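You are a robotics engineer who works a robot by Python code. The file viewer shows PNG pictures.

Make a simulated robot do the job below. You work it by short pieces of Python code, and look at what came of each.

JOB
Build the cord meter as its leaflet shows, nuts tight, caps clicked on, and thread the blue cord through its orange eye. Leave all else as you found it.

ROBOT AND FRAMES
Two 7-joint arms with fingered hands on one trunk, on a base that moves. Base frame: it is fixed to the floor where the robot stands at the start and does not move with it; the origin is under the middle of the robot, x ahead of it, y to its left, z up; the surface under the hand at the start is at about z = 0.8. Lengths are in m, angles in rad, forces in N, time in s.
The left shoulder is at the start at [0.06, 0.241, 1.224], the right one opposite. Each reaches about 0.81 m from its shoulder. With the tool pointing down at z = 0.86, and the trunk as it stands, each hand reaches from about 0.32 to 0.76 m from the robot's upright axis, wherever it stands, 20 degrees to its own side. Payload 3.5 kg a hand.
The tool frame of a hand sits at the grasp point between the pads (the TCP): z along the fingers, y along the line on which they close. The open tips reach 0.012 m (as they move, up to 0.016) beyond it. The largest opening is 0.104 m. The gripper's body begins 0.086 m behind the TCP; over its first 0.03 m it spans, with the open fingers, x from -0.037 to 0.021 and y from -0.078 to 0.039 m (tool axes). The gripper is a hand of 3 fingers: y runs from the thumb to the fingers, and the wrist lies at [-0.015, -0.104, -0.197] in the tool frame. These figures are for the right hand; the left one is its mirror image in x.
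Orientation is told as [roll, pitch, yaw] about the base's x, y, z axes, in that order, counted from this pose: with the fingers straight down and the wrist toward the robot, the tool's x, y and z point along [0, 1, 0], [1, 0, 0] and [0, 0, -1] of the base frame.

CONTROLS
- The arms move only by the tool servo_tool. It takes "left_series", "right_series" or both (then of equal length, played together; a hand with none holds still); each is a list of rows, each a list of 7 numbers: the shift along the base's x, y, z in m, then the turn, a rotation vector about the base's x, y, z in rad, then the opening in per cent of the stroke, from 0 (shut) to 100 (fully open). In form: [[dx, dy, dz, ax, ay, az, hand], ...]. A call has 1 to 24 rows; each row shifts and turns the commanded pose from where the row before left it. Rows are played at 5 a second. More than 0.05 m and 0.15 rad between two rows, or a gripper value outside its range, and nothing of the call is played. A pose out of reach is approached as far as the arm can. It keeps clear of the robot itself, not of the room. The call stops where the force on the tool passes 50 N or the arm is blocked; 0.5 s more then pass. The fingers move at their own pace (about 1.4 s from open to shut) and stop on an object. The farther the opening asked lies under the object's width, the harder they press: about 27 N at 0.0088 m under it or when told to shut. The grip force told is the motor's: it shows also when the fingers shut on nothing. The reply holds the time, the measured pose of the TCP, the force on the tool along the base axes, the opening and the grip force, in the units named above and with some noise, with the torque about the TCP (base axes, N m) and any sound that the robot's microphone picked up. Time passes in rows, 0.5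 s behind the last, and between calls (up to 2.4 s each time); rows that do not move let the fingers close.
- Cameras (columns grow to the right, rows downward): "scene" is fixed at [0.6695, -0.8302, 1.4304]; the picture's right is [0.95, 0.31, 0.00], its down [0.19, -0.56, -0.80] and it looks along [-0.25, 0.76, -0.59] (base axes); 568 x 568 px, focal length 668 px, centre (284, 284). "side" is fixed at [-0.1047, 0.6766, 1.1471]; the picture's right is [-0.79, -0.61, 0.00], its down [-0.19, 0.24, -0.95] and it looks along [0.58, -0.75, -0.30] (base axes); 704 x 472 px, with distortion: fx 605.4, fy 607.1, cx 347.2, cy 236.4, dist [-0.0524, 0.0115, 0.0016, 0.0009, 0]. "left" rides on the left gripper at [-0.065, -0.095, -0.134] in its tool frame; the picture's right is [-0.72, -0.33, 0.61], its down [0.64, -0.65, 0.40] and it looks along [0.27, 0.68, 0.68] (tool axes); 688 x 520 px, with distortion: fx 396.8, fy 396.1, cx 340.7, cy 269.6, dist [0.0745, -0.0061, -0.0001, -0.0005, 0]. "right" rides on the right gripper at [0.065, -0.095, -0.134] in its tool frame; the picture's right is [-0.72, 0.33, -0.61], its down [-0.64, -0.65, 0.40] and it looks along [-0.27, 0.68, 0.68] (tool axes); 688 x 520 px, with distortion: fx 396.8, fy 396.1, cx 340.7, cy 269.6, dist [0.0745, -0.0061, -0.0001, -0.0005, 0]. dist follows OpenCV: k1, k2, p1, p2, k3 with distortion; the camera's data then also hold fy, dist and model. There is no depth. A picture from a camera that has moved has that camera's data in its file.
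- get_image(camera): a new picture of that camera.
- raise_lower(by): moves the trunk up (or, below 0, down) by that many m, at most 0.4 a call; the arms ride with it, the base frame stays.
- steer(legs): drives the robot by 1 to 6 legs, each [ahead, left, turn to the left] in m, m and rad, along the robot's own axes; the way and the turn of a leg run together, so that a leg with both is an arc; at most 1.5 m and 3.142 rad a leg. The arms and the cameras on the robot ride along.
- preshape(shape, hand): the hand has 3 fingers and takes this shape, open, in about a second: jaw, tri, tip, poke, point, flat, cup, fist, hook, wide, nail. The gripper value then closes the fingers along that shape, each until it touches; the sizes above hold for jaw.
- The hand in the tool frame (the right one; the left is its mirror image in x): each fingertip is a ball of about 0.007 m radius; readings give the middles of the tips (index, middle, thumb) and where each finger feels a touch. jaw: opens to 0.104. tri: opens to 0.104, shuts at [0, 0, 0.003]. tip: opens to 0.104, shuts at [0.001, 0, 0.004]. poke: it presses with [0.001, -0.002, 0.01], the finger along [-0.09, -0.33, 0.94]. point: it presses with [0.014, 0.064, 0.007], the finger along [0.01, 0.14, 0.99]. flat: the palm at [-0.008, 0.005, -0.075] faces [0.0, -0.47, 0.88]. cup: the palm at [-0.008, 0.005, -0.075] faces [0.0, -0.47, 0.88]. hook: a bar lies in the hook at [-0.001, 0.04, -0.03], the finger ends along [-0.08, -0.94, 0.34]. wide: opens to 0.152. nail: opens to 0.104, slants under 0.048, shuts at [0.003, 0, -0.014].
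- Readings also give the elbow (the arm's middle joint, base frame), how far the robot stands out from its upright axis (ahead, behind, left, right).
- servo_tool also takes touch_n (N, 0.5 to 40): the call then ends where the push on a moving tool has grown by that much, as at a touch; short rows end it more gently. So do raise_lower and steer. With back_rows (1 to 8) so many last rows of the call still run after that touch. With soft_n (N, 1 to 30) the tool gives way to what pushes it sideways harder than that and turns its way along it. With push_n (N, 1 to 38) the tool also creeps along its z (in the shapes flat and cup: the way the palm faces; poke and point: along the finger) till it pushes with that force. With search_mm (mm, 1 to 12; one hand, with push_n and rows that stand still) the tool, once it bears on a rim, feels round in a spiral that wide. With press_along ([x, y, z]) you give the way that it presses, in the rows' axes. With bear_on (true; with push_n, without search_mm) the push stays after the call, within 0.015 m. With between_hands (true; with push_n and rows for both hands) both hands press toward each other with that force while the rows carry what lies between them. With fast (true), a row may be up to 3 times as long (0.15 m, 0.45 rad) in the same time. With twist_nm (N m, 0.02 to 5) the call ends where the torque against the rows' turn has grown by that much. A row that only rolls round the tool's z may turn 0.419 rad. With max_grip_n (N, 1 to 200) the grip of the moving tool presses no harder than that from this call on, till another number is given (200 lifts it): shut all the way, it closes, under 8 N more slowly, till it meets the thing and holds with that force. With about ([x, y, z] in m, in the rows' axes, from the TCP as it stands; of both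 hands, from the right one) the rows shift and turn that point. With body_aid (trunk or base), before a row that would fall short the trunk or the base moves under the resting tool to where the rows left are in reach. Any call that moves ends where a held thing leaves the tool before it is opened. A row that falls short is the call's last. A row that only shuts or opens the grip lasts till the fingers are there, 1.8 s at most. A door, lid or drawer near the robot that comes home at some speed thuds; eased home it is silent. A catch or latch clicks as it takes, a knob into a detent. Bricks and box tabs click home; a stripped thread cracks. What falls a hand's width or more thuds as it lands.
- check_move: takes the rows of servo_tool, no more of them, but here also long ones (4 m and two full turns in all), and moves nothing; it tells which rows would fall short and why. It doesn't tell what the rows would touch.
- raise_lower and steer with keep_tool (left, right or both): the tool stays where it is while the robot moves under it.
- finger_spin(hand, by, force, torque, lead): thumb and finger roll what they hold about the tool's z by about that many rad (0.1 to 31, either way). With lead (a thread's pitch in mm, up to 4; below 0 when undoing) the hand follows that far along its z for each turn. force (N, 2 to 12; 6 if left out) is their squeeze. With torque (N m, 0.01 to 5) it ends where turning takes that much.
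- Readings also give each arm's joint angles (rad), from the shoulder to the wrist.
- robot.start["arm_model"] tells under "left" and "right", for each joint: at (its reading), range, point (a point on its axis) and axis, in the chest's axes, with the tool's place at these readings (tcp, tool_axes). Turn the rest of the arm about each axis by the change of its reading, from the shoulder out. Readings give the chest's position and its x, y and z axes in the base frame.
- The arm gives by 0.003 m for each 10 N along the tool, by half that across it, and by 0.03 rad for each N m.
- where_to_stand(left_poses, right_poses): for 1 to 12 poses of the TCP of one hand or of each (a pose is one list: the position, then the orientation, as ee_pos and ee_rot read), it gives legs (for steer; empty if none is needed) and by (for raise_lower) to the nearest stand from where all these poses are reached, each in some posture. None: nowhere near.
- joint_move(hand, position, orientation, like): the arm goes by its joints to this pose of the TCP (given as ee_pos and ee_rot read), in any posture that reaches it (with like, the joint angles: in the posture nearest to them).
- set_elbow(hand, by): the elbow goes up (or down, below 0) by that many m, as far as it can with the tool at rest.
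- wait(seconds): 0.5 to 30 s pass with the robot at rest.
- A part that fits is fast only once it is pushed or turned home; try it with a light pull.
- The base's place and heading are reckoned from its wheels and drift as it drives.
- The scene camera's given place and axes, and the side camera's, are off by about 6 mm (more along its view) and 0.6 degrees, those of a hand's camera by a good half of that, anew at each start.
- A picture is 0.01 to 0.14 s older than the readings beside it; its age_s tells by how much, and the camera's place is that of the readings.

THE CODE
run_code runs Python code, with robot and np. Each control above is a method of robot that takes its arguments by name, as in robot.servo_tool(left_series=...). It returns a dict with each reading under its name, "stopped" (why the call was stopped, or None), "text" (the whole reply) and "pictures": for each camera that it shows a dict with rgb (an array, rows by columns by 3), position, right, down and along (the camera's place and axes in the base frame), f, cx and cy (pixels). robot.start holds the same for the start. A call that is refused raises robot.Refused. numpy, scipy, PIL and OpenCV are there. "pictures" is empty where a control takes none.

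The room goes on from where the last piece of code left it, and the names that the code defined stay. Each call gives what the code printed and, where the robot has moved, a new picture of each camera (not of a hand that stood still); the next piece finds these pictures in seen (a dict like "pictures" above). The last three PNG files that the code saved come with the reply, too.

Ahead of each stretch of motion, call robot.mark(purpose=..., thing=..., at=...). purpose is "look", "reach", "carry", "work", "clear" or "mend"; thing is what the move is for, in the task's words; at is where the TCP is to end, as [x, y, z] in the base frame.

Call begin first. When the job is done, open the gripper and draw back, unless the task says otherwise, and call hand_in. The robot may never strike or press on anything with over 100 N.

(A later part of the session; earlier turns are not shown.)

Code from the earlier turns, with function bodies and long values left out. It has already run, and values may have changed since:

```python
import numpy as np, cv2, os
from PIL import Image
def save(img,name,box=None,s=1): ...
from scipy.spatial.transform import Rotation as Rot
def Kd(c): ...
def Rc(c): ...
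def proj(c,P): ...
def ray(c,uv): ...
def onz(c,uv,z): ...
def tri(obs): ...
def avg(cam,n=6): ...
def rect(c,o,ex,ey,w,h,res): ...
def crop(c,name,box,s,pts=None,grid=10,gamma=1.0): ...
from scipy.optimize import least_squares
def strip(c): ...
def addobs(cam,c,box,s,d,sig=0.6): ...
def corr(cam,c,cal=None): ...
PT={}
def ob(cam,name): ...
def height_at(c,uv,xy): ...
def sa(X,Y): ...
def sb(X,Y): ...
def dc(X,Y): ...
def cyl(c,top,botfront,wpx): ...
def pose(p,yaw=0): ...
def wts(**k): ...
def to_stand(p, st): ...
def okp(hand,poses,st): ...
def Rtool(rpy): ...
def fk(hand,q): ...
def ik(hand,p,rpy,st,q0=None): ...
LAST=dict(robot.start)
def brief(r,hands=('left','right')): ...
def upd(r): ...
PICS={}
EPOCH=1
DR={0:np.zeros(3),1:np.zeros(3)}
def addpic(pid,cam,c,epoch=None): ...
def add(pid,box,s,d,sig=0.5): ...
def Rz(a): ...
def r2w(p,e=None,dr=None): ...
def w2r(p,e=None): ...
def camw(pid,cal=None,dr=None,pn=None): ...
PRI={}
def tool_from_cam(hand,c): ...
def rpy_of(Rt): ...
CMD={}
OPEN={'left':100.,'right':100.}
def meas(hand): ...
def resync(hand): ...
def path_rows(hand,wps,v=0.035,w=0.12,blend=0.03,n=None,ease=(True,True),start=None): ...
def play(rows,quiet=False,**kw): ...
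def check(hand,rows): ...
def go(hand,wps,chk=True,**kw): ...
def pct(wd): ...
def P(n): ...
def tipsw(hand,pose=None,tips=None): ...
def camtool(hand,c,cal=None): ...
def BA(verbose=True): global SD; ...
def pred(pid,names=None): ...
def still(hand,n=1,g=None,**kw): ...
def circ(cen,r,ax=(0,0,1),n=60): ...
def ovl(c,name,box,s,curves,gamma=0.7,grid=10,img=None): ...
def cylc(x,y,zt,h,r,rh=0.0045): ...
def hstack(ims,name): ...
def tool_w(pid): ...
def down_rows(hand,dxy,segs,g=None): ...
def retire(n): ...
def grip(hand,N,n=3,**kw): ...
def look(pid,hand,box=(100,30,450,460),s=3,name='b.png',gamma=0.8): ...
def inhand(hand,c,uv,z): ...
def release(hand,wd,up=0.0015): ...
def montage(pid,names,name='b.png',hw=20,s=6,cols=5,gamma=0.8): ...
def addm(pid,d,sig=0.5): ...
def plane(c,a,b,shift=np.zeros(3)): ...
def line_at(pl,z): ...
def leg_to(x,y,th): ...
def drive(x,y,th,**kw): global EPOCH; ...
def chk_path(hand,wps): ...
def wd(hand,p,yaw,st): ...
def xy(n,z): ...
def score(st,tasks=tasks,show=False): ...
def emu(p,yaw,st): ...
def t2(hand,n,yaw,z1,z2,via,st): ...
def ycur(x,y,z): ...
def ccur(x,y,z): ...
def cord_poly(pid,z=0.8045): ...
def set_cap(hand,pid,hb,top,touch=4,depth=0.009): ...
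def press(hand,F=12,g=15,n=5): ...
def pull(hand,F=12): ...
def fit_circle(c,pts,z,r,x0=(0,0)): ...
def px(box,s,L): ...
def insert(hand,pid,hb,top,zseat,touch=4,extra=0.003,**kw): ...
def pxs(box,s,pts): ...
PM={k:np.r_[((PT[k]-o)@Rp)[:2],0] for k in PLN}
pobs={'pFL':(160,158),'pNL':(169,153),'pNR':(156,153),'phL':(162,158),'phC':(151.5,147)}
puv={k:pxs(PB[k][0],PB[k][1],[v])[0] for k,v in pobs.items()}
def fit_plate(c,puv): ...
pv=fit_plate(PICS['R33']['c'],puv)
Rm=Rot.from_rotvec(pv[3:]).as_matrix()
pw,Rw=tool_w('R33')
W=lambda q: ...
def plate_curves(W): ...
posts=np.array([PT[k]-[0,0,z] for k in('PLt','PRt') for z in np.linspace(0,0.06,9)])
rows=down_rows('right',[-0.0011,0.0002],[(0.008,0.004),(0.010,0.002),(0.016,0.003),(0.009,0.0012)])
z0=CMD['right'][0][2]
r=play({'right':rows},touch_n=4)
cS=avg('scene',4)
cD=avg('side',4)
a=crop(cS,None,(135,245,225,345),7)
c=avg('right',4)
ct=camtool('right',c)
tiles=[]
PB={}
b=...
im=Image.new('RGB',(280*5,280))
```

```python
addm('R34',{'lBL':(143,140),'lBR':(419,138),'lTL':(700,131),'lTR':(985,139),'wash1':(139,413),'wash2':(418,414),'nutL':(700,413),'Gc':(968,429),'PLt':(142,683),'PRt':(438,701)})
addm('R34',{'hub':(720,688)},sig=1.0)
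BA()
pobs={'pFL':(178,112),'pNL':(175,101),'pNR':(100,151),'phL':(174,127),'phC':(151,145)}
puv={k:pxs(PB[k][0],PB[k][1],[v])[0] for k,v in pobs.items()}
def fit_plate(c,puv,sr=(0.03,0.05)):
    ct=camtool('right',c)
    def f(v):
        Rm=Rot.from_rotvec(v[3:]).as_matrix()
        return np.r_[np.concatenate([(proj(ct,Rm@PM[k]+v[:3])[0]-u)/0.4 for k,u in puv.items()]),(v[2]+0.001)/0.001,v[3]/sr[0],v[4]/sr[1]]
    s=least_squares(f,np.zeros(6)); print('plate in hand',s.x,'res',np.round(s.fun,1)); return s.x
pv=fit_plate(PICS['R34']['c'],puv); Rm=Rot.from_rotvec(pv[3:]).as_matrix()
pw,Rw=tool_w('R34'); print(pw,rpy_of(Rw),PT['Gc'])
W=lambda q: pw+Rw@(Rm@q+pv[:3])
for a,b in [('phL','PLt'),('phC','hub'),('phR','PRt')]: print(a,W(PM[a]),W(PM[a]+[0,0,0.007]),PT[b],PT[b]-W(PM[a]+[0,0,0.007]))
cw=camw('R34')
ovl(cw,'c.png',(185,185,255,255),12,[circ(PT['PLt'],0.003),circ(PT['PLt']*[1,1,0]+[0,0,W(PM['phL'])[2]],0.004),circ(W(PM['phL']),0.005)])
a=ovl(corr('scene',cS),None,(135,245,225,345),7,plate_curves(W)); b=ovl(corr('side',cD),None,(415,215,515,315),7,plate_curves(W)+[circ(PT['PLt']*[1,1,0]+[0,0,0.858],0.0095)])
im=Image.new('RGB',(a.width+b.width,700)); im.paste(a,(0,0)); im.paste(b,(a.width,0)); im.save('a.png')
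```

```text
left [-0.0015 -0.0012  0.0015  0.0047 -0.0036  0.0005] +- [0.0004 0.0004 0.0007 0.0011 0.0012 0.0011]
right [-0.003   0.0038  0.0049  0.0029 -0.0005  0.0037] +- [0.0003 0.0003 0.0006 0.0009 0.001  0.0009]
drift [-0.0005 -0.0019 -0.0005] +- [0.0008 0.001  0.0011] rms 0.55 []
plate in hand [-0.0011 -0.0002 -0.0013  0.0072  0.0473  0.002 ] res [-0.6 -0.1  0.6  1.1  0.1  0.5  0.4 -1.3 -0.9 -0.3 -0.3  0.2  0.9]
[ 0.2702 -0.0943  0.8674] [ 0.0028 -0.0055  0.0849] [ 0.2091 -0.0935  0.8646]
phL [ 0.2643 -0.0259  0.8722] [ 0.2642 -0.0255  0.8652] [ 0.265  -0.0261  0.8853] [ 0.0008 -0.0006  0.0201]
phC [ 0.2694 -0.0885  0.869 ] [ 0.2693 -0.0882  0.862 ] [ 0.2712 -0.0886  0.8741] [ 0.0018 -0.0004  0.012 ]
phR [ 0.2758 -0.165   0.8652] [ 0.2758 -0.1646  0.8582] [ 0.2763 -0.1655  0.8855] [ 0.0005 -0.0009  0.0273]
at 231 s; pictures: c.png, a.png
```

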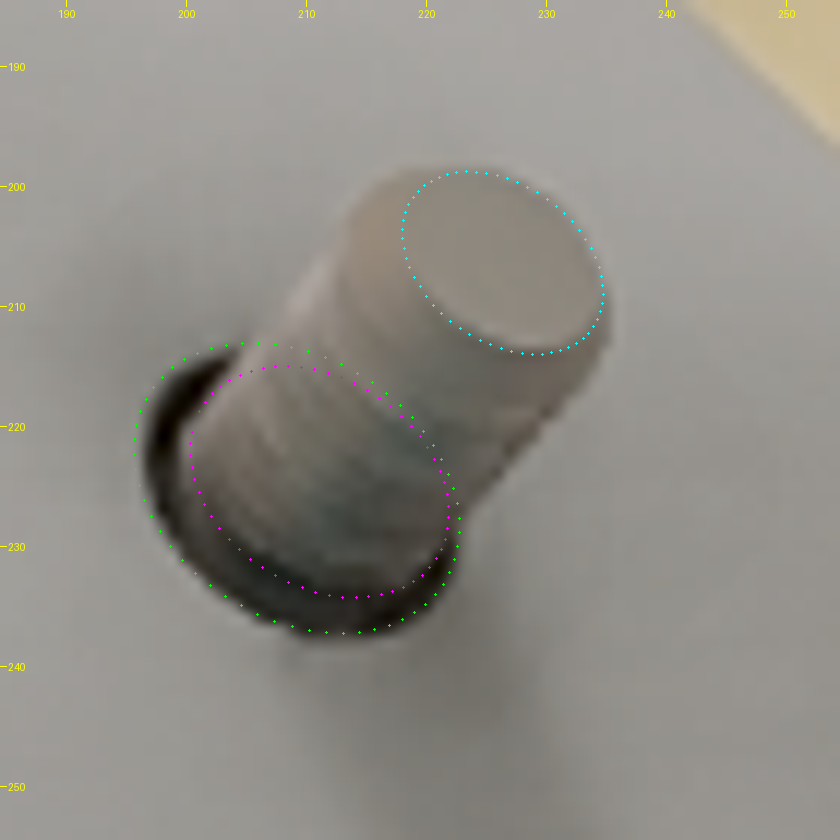

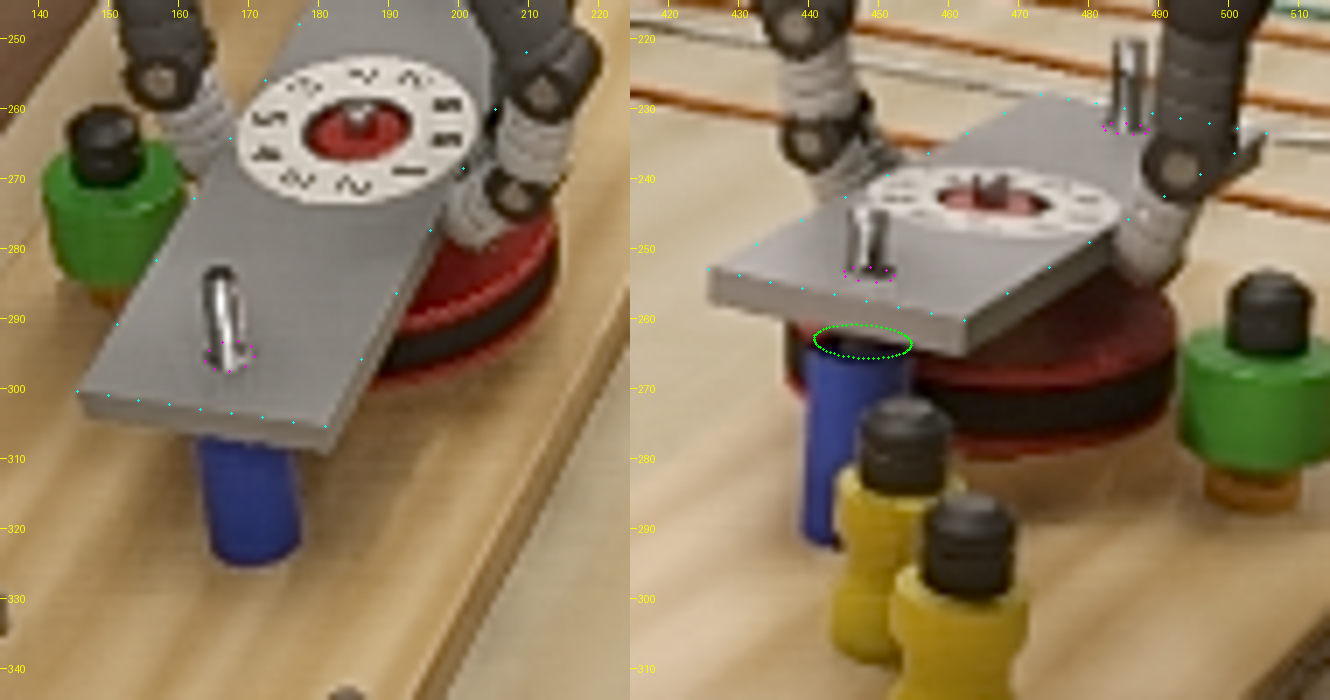

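```python
resync('right'); g=OPEN['right']
ax=np.array([np.cos(0.085),np.sin(0.085),0])*(-0.042/5)
rows=[[0.0005,-0.0003,0.0002,0,0,0,g]]*2+[[0,0,-0.0008,float(ax[0]),float(ax[1]),0,g]]*5+[[0,0,-0.0006,0,0,0,g]]*3
z0=CMD['right'][0][2]
r=play({'right':rows},touch_n=5); print('down',z0-CMD['right'][0][2],r['right_fingertips'],r.get('right_touch'))
cS=avg('scene',4); cD=avg('side',4)
a=crop(cS,None,(135,245,225,345),7); b=crop(cD,None,(415,215,515,315),7)
im=Image.new('RGB',(a.width+b.width,700)); im.paste(a,(0,0)); im.paste(b,(a.width,0)); im.save('a.png')
```

```text
right t=233.3 cmd [ 0.271  -0.0921  0.8632] cam [ 0.2717 -0.0921  0.8641] ee [ 0.2717 -0.0915  0.8624] rpy [-0.036 -0.005  0.085] F [-0.3, -0.9, 2.7] T [-0.03, 0.05, 0.01] w 0.0469 gf 17.7
  >> right joints allow a turn about the tool's z of: [0.175, -4.887]
down 0.0054000000000002935 [[0.0055, 0.0305, 0.0042], [-0.0107, 0.032, 0.004], [0.0001, -0.0318, 0.0031]] [[0.0058, 0.0276, 0.0043], [-0.011, 0.0267, 0.0041], [0.0003, -0.0263, 0.0034]]
at 233 s; pictures: scene, right, side, a.png
```

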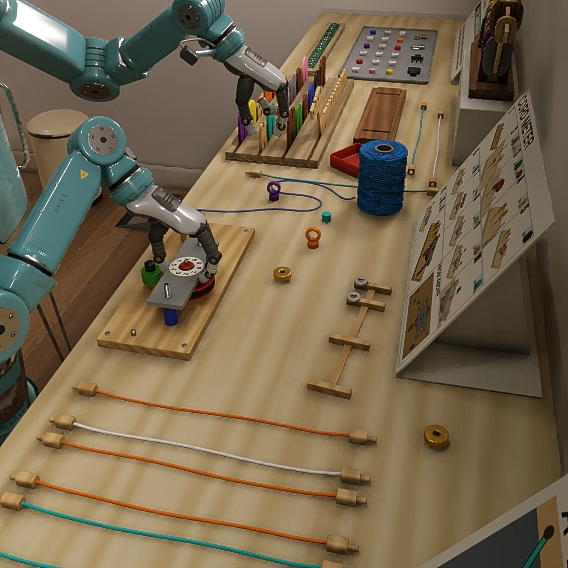

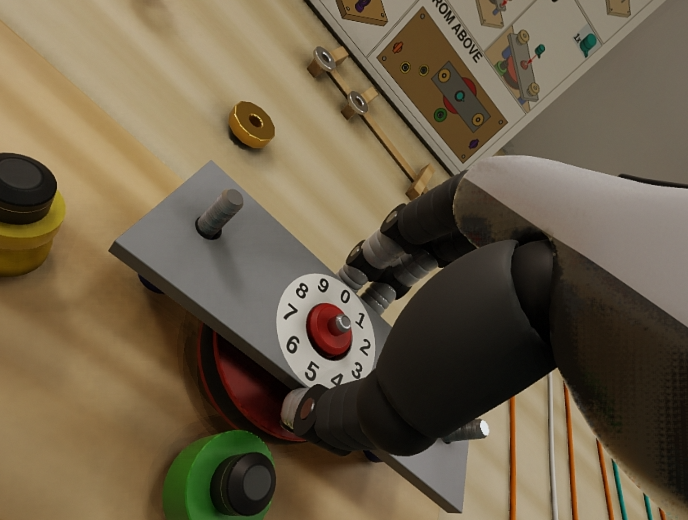

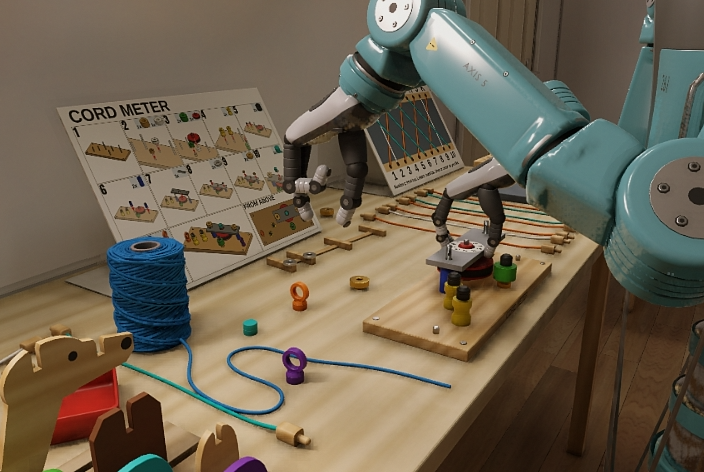

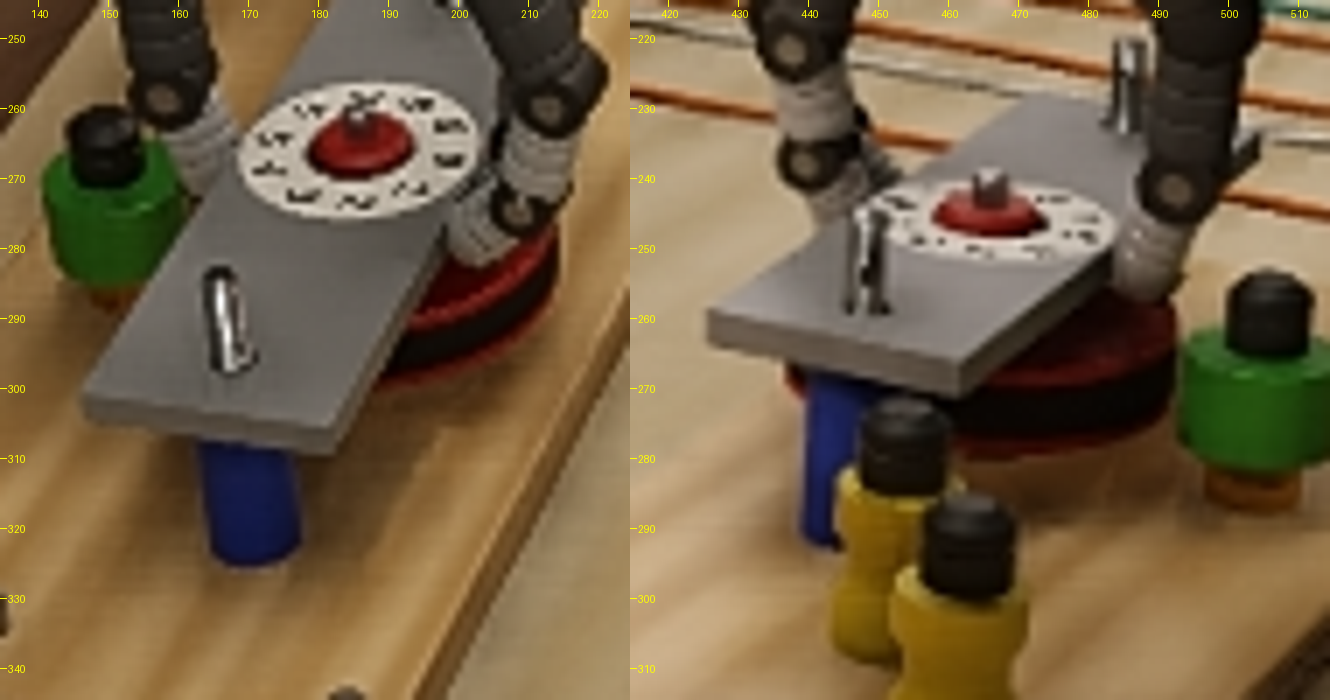

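```python
def Wseat(q):
    o=(PT['PLt']+PT['PRt'])/2; o[2]=0.865; ex=PT['PLt']-PT['PRt']; ex[2]=0; ex/=np.linalg.norm(ex); ez=np.array([0,0,-1.]); return o+np.c_[ex,np.cross(ez,ex),ez]@q
a=ovl(corr('scene',cS),None,(135,245,225,345),7,plate_curves(Wseat)); b=ovl(corr('side',cD),None,(415,215,515,315),7,plate_curves(Wseat))
im=Image.new('RGB',(a.width+b.width,700)); im.paste(a,(0,0)); im.paste(b,(a.width,0)); im.save('a.png')
w1,w2,pl,pr=P('wash1'),P('wash2'),P('PLt'),P('PRt'); print(w1,w2,pl,pr)
up=lambda p,z:[p[0],p[1],z]
p0=CMD['right'][0]
for y in (1.54,1.3):
    print(y,chk_path('right',[(up(p0,0.905),0.085),([0.4,-0.06,0.90],0.8),(up(w2,0.85),1.54),(up(w2,0.819),1.54),(up(w2,0.9),1.54),(up(pr,0.905),y),(up(pr,0.875),y),(up(pr,0.905),y),(up(w1,0.85),1.54),(up(w1,0.819),1.54),(up(w1,0.9),1.54),(up(pl,0.905),y),(up(pl,0.875),y)]))
crop(PICS['R31']['c'],'b.png',(0,60,160,260),5,gamma=0.8)
```

```text
[0.5198 0.0234 0.8173] [ 0.5183 -0.0215  0.8172] [ 0.2654 -0.0241  0.8853] [ 0.2768 -0.1635  0.8855]
1.54 right hand would fall short: row 10 (row 10: the arm is stretched; short by 0.01 m and 0.0 rad; another posture of the arm reaches the last pose; with body_aid the robot looks for a place from which the rows are in reach)
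1.3 right hand would fall short: row 10 (row 10: the arm is stretched; short by 0.011 m and 0.0 rad; another posture of the arm reaches the last pose; with body_aid the robot looks for a place from which the rows are in reach)
at 233 s; pictures: scene, side, a.png, b.png
```

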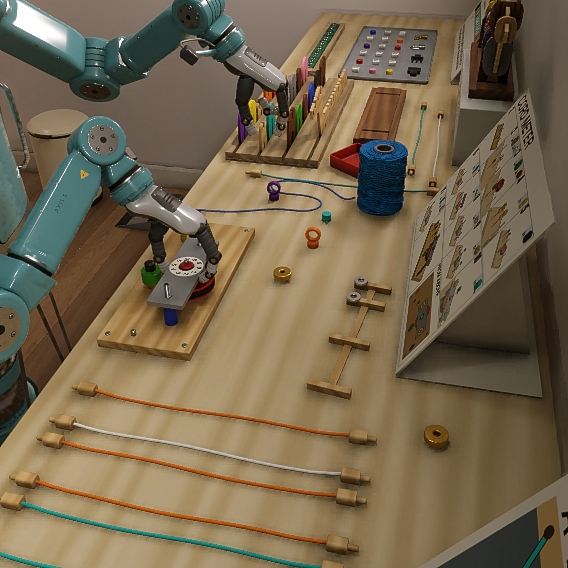

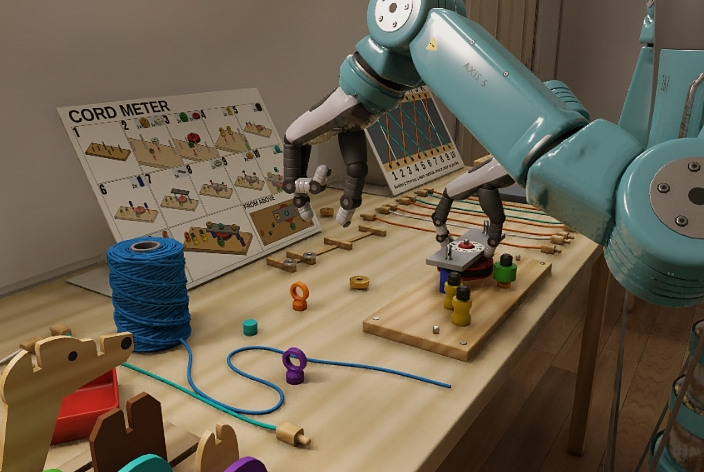

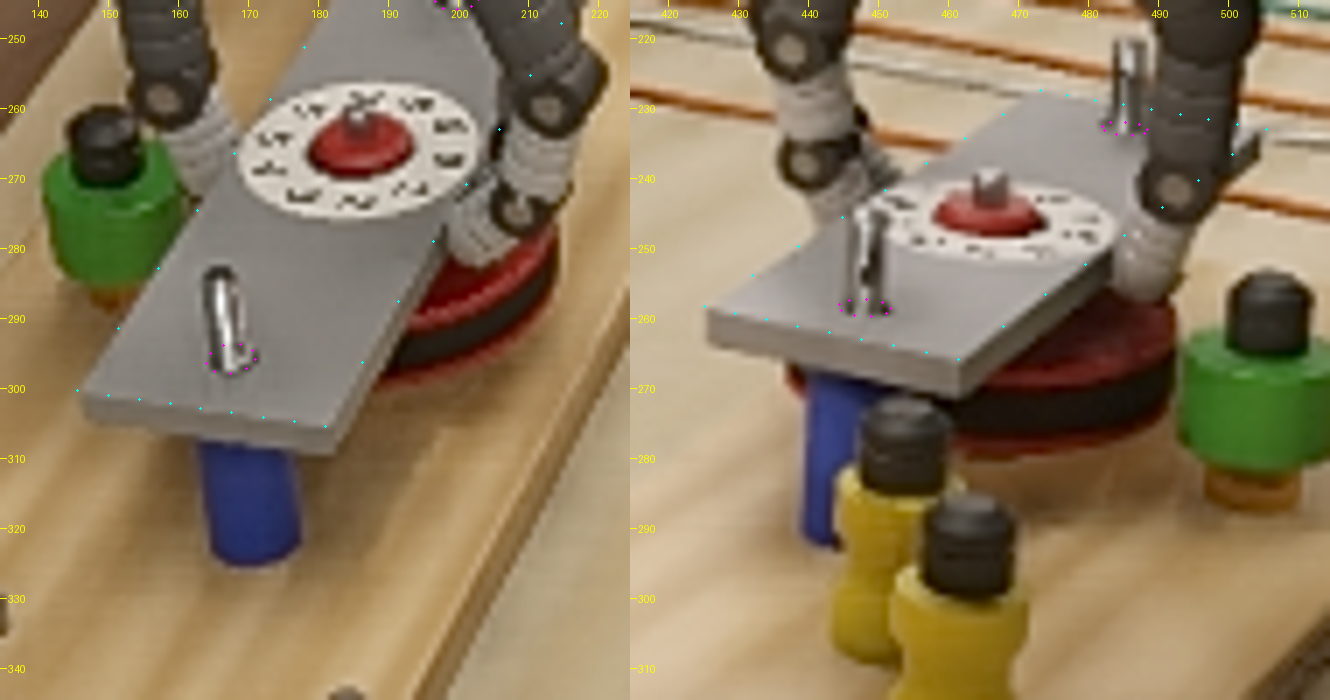

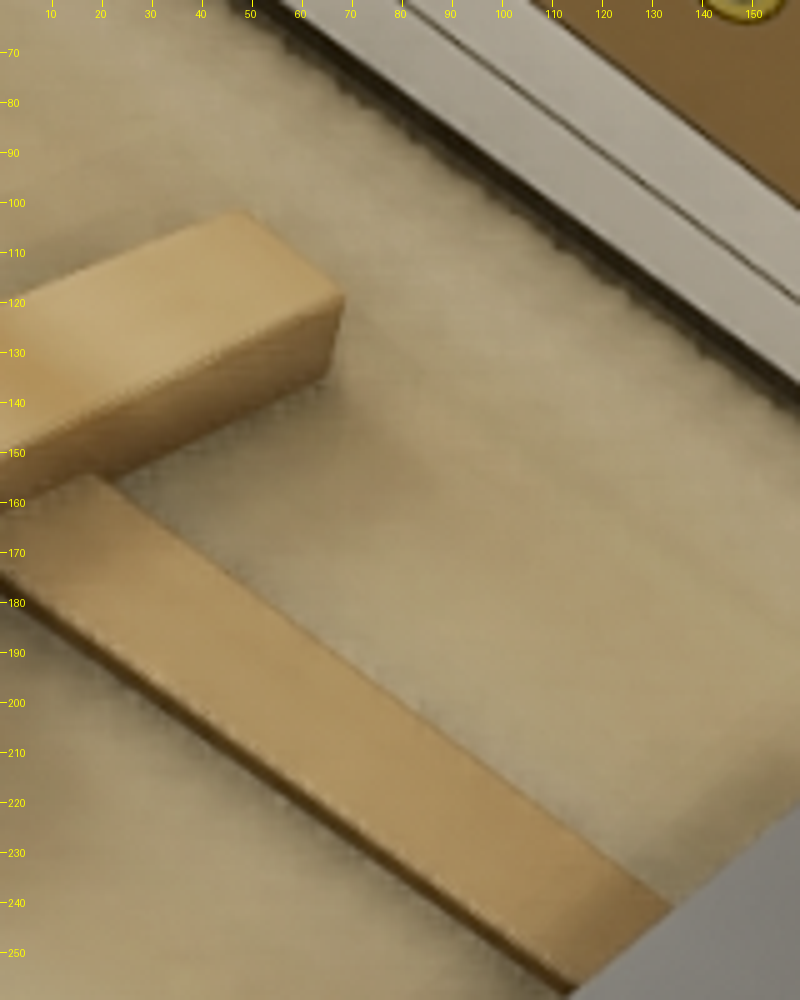

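```python
for yp in (1.3,1.2,1.1,1.0):
  for y in (1.2,):
    print(yp,y,chk_path('right',[(up(p0,0.905),0.085),([0.4,-0.06,0.90],0.7),(up(w2,0.85),yp),(up(w2,0.817),yp),(up(w2,0.9),yp),(up(pr,0.905),y),(up(pr,0.875),y),(up(pr,0.905),y),(up(w1,0.85),yp),(up(w1,0.817),yp),(up(w1,0.9),yp),(up(pl,0.905),y),(up(pl,0.875),y)]))
print(LAST['right_joints'] if 'right_joints' in LAST else [k for k in LAST])
```

```text
1.3 1.2 every row is in reach
1.2 1.2 every row is in reach
1.1 1.2 every row is in reach
1.0 1.2 every row is in reach
['stopped', 'text', 'time', 'left_ee_pos', 'left_ee_rot', 'left_force', 'left_torque', 'left_width', 'left_grip_force', 'left_shape', 'left_fingertips', 'left_joint angles', 'left_elbow', 'right_ee_pos', 'right_ee_rot', 'right_force', 'right_torque', 'right_width', 'right_grip_force', 'right_shape', 'right_fingertips', 'right_joint angles', 'right_elbow', 'trunk travel left (down, up)', 'robot x, y, heading', 'stands out', 'chest position', 'chest axes', 'pictures', 'arm_model', "right joints allow a turn about the tool's z of", 'right_touch', 'stopped in row 16 (right hand)', 'left_mean force', 'right_mean force', 'stopped in row 22 (right hand)', 'stopped in row 14 (right hand)', 'stopped in row 9 (right hand)', "left joints allow a turn about the tool's z of", 'left_touch', 'stopped in row 18 (left hand)', 'stopped in row 20 (left hand)', 'stopped in row 19 (right hand)', 'stopped in row 15 (right hand)', 'heard', 'stopped in row 16 (left hand)', 'stopped in row 17 (right hand)']
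at 233 s; pictures: scene, side
```

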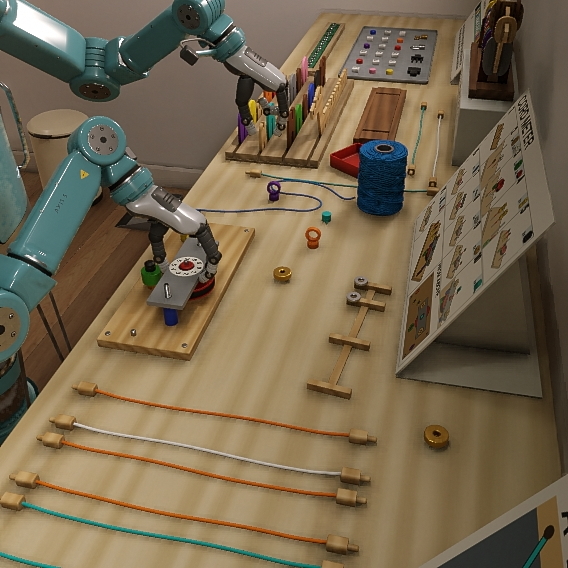

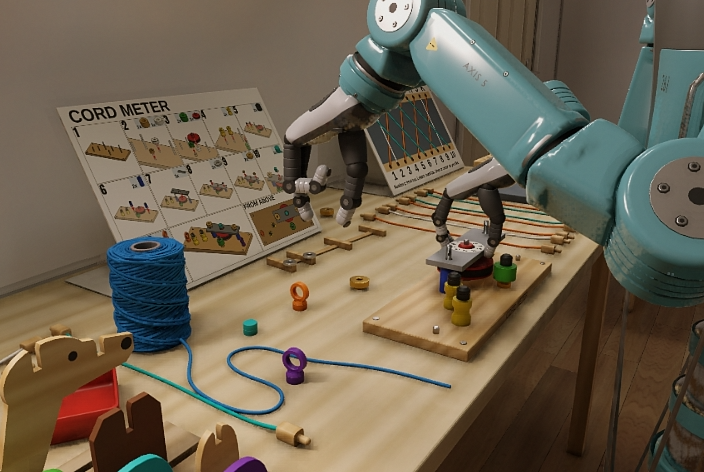

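```python
p0=CMD['right'][0].copy()
robot.mark(purpose='clear',thing='grey plate',at=[float(p0[0]),float(p0[1]),0.905])
r=play({'right':[[0.0005,0,0,0,0,0,pct(0.057)],[0.0005,0,0.001,0,0,0,pct(0.061)],[0,0,0.001,0,0,0,pct(0.061)]]},quiet=True); print(r['right_width'],r.get('right_touch'))
p0=CMD['right'][0].copy()
r=go('right',[([p0[0]+0.002,p0[1],0.905],0.085,None)],v=0.018)
robot.mark(purpose='reach',thing='washer',at=[float(w2[0]),float(w2[1]),0.8195])
r=upd(robot.preshape(shape='tip',hand='right')); OPEN['right']=100
r=go('right',[([0.36,-0.075,0.912],0.45,pct(0.06)),([w2[0]-0.02,w2[1]-0.005,0.875],1.15,pct(0.031)),([w2[0],w2[1]+0.001,0.840],1.2,pct(0.031))],v=0.04,w=0.14)
c=look('R35','right',box=(0,0,688,520),s=2); print(LAST['right_fingertips'])
```

```text
>> right joints allow a turn about the tool's z of: [0.175, -4.887]
0.061 None
right t=236.2 cmd [ 0.274  -0.0921  0.905 ] cam [ 0.2735 -0.0929  0.9041] ee [ 0.2747 -0.093   0.9034] rpy [-0.007  0.003  0.086] F [-0.3, 0.2, -0.3] T [0.0, 0.0, 0.01] w 0.0610 gf 0.0
  >> right joints allow a turn about the tool's z of: [0.0, -5.061]
right t=240.4 cmd [ 0.5183 -0.0205  0.84  ] cam [ 0.5188 -0.0205  0.8393] ee [ 0.519  -0.0199  0.8382] rpy [ 0.002 -0.003  1.199] F [0.7, 0.3, 0.3] T [-0.01, -0.01, -0.01] w 0.0272 gf 0.0
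  >> right joints allow a turn about the tool's z of: [1.745, -0.524]
{'Y1b': [1087, 754], 'lBL': [864, 714], 'lTL': [1092, 684], 'wash1': [635, 548], 'wash2': [614, 711], 'bNL': [502, 419], 'scNL': [385, 346], 'orange': [345, 7]}
[[0.0003, 0.0216, 0.0038], [-0.0087, -0.004, -0.047], [0.0002, -0.0241, 0.0022]]
at 240 s; pictures: scene, right, side, b.png
```

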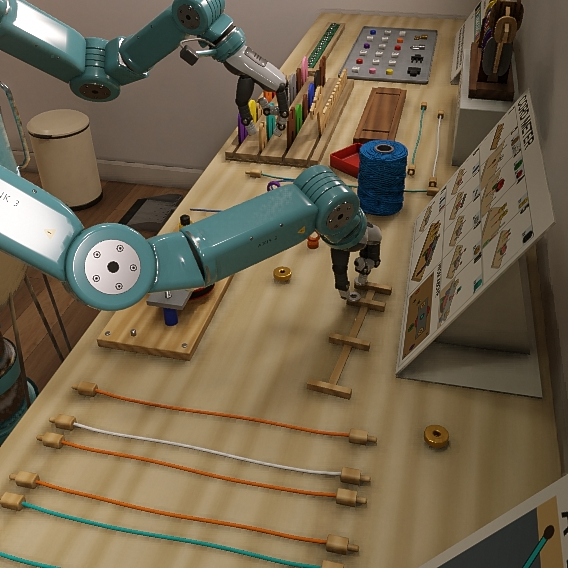

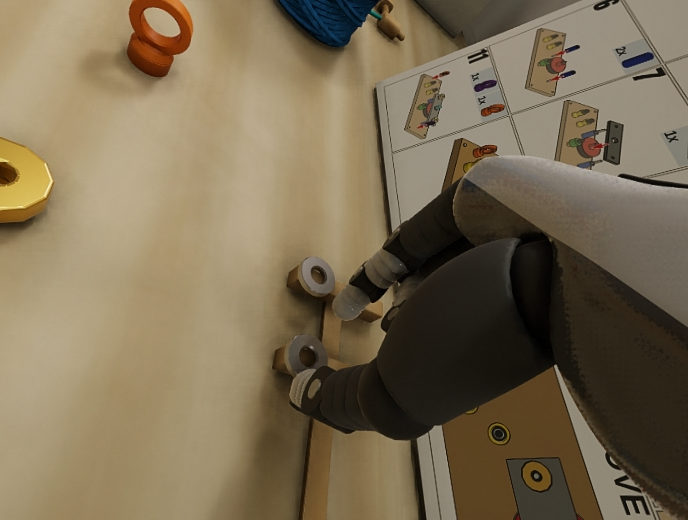

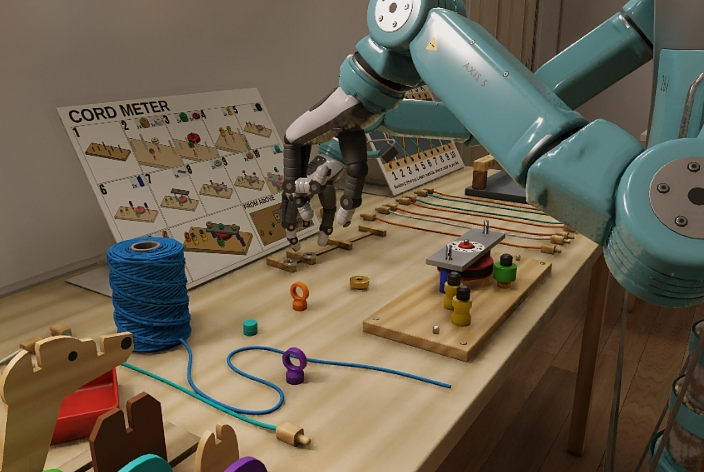

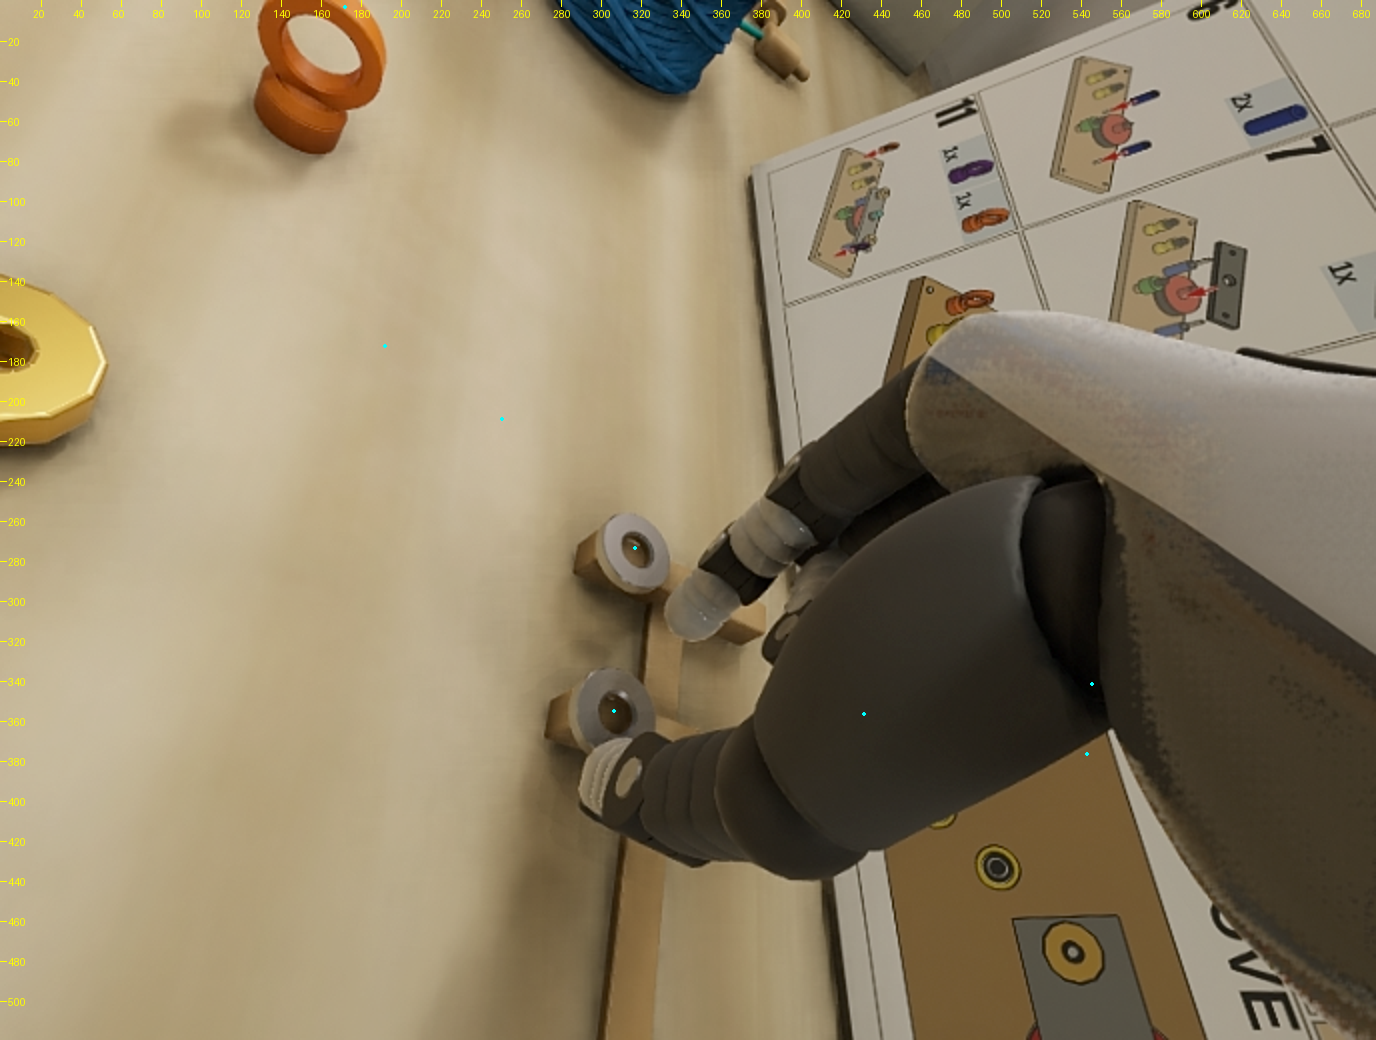

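```python
box=(265,245,355,385); s=8
crop(PICS['R35']['c'],'a.png',box,s,gamma=0.8)
montage('R35',['wash1','wash2'],name='b.png',hw=28,s=10,cols=2)
```

```text
at 240 s; pictures: a.png, b.png
```

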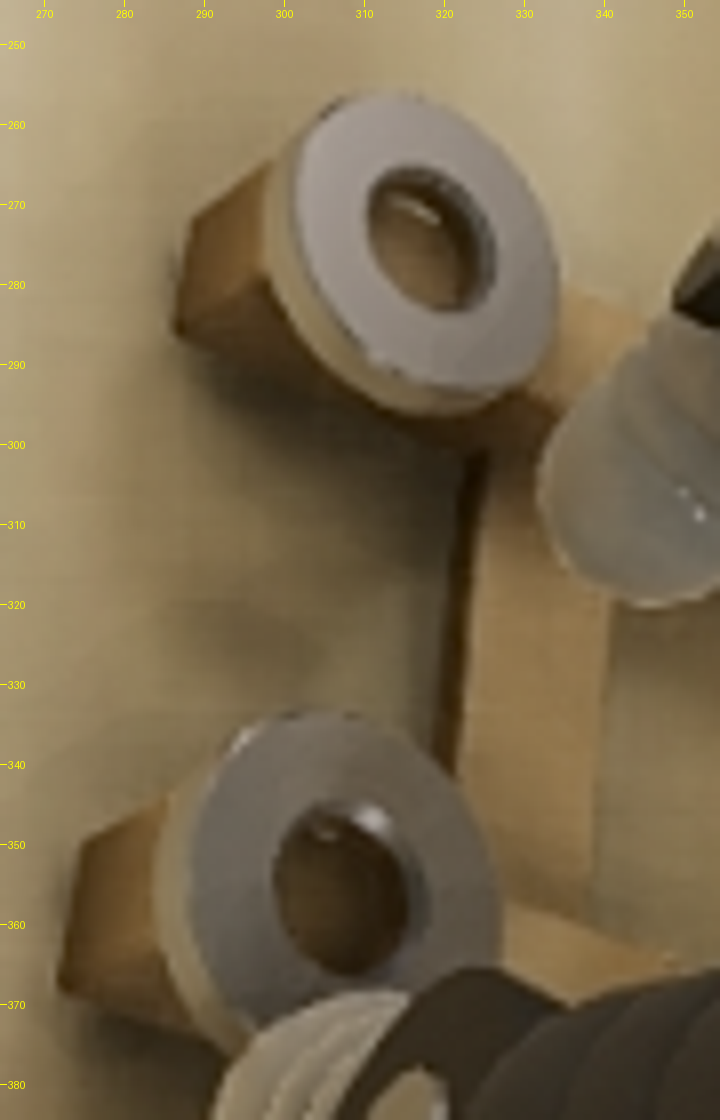

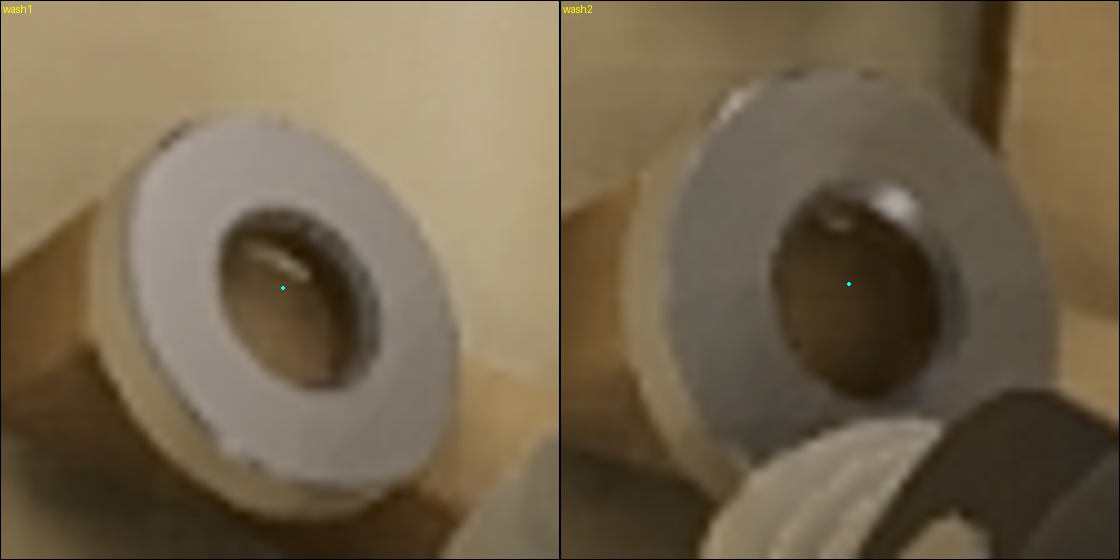

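```python
addm('R35',{'wash1':(298,300),'wash2':(866,292)})
BA()
pw,Rw=tool_w('R35'); cw=camw('R35')
for k in('wash1','wash2'): print(k,PT[k],SD[('p',k)],(PT[k]-pw)@Rw)
print(pw,CMD['right'][0])
cur=[]
for k in('wash1','wash2'): cur+= [circ(PT[k],0.0105),circ(PT[k]-[0,0,0.003],0.0105),circ(PT[k],0.005)]
ovl(cw,'a.png',box,8,cur)
```

```text
left [-0.0015 -0.0011  0.0016  0.0046 -0.0036  0.0004] +- [0.0004 0.0004 0.0007 0.0011 0.0012 0.0011]
right [-0.003   0.0037  0.005   0.003  -0.0006  0.0036] +- [0.0003 0.0003 0.0006 0.0009 0.001  0.0009]
drift [-0.0006 -0.0019 -0.0005] +- [0.0008 0.001  0.0011] rms 0.55 []
wash1 [0.5196 0.0213 0.8172] [0.0009 0.0008 0.0006] [0.014  0.0415 0.0222]
wash2 [ 0.518  -0.0236  0.8171] [0.0009 0.0008 0.0006] [-0.0008 -0.0009  0.0222]
[ 0.5176 -0.0225  0.8393] [ 0.5183 -0.0205  0.84  ]
at 240 s; pictures: a.png
```

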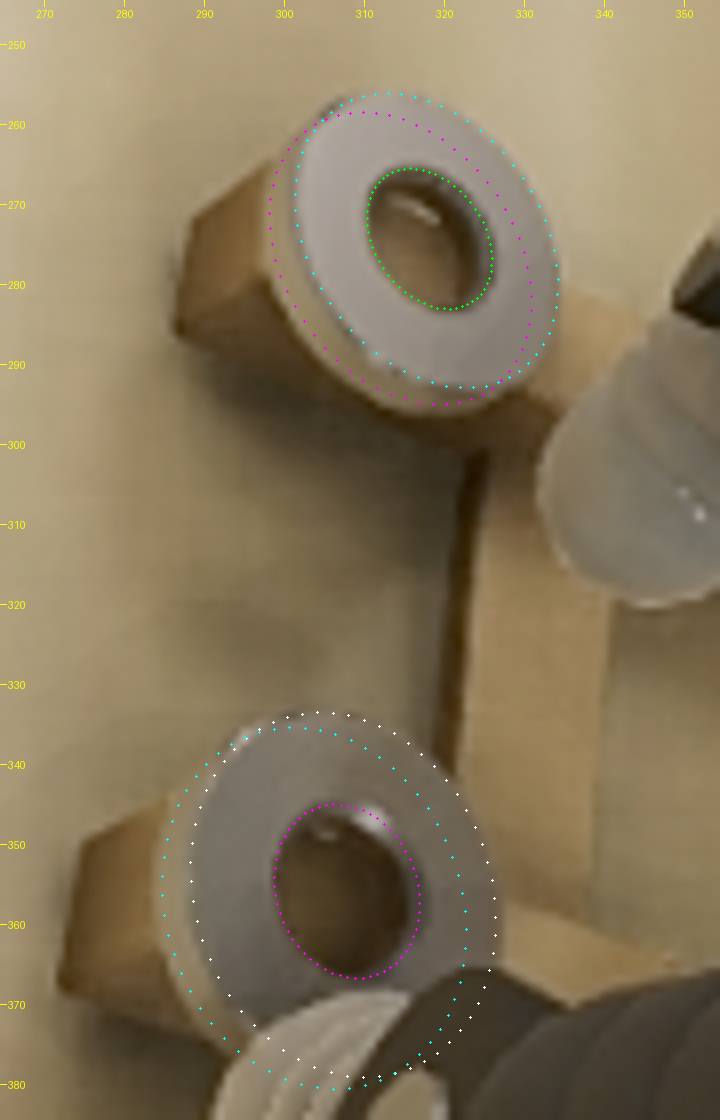

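```python
def approach(hand,pid,target,tool_pt,v=0.008,g=None,yaw=None):
    pw,Rw=tool_w(pid); d=Rz(-DR[EPOCH][2])@(np.array(target)-(pw+Rw@np.array(tool_pt))); p0=CMD[hand][0].copy(); print('move',d)
    return go(hand,[(p0+[d[0],d[1],d[2]*0.5],yaw,g),(p0+d,None,None)],v=v,blend=0.004)
r=approach('right','R35',PT['wash2']-[0,0,0.002],[0.0003,-0.0008,0.003])
r=grip('right',9,n=3)
c=avg('right',3); crop(c,'a.png',(270,270,390,420),6,gamma=0.8)
```

```text
move [ 0.001  -0.0005 -0.0212]
right t=241.6 cmd [ 0.5193 -0.0209  0.8188] cam [ 0.5202 -0.0204  0.8181] ee [ 0.5196 -0.0224  0.8161] rpy [ 0.    -0.002  1.197] F [0.5, 0.2, -0.5] T [0.04, -0.01, 0.0] w 0.0272 gf 0.0
  >> right joints allow a turn about the tool's z of: [1.745, -0.349]
right t=243.3 cmd [ 0.5193 -0.0209  0.8188] cam [ 0.52   -0.0203  0.8182] ee [ 0.5195 -0.0223  0.8163] rpy [-0.    -0.002  1.198] F [0.0, 1.0, 0.1] T [0.02, -0.02, -0.01] w 0.0154 gf 9.1
  >> right joints allow a turn about the tool's z of: [1.745, -0.349]
[[-0.0005, 0.014, 0.0038], [-0.0087, -0.0031, -0.0556], [0.0005, -0.0166, 0.0034]] [[0.0014, 0.0079, 0.0046], None, [0.001, -0.0112, 0.0029]]
at 243 s; pictures: scene, right, side, a.png
```

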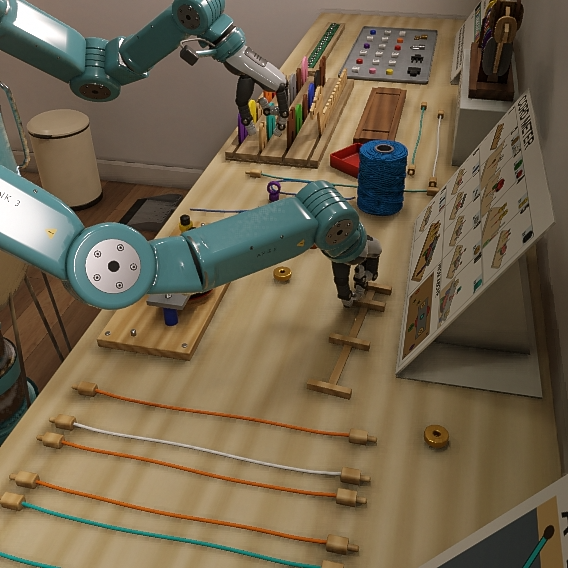

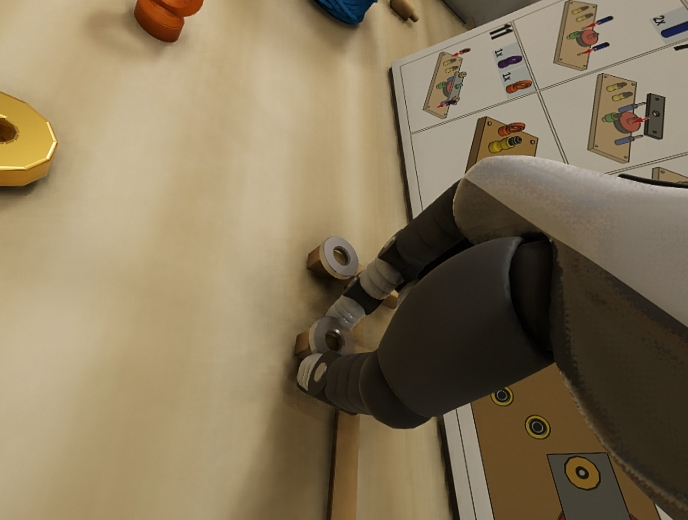

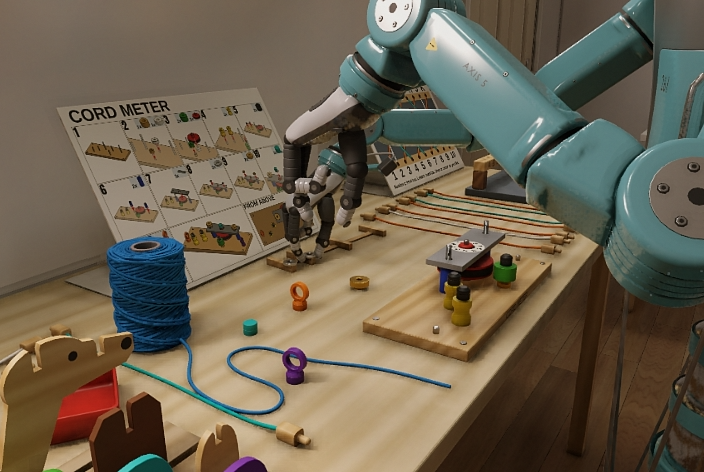

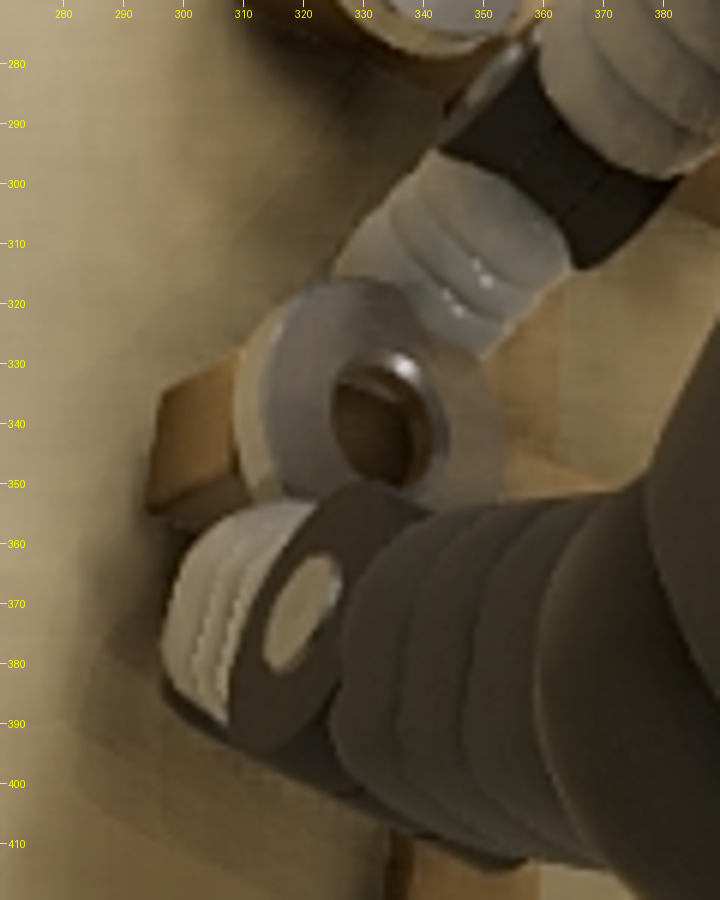

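```python
retire('wash2'); pr=P('PRt')
robot.mark(purpose='carry',thing='washer',at=[float(pr[0]),float(pr[1]),0.876])
p0=CMD['right'][0].copy()
r=go('right',[(p0+[0,0,0.018],None,None)],v=0.007,ease=(True,False)); print(r['right_fingertips'],r.get('right_touch'))
if r.get('right_touch') and r['right_width']>0.012:
    r=go('right',[(p0+[-0.01,-0.005,0.05],None,None),([pr[0]+0.06,pr[1]+0.03,0.917],1.2,None),([pr[0],pr[1]+0.0015,0.912],1.2,None),([pr[0],pr[1]+0.0015,0.902],1.2,None)],v=0.035,ease=(False,True))
    print(r['right_fingertips'],r.get('right_touch'))
c=look('R36','right',box=(0,0,688,520),s=2); crop(c,'a.png',(270,290,380,400),8,gamma=0.8)
```

```text
right t=244.5 cmd [ 0.5193 -0.0209  0.8368] cam [ 0.5201 -0.0217  0.8374] ee [ 0.5196 -0.0223  0.8346] rpy [-0.002 -0.004  1.198] F [0.3, -0.9, 0.5] T [0.06, -0.02, -0.04] w 0.0154 gf 9.2
  >> right joints allow a turn about the tool's z of: [1.745, -0.524]
[[-0.0005, 0.014, 0.0038], [-0.0088, -0.0015, -0.0595], [0.0005, -0.0166, 0.0034]] [[0.001, 0.0093, 0.0037], None, [0.0, -0.0105, 0.0032]]
right t=247.1 cmd [ 0.2769 -0.162   0.902 ] cam [ 0.2767 -0.1621  0.9013] ee [ 0.2776 -0.1618  0.8991] rpy [-0.001 -0.004  1.197] F [0.3, 1.0, 0.5] T [-0.02, 0.0, -0.02] w 0.0154 gf 8.8
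  >> right joints allow a turn about the tool's z of: [1.222, -4.189]
[[-0.0005, 0.014, 0.0038], [-0.0088, -0.0015, -0.0595], [0.0005, -0.0166, 0.0034]] [[0.0007, 0.0084, 0.0035], None, [0.0002, -0.0104, 0.0024]]
{'SOb': [456, 108], 'SOt': [464, 93], 'Y1b': [407, 157], 'Y2b': [469, 263], 'bFL': [637, 199], 'lBL': [1041, 615], 'lBR': [1121, 889], 'lTL': [1158, 596], 'lTR': [1270, 883], 'scFL': [620, 203], 'wash1': [942, 532], 'Gb': [320, 469], 'Gt': [371, 396], 'PLb': [530, 386], 'PLt': [635, 269], 'PRb': [492, 770], 'PRt': [632, 706], 'SPb': [294, 933], 'SPt': [305, 930], 'Wb': [515, 534], 'Wt': [587, 473], 'Y1t': [451, 73], 'Y2t': [519, 190], 'bFR': [629, 1018], 'nutL': [773, 456], 'scFR': [600, 961], 'teal': [791, 212], 'scNL': [362, 35], 'scNR': [68, 968], 'orange': [833, 300], 'hub': [614, 453], 'Gc': [381, 381]}
at 247 s; pictures: scene, right, side, b.png, a.png
```

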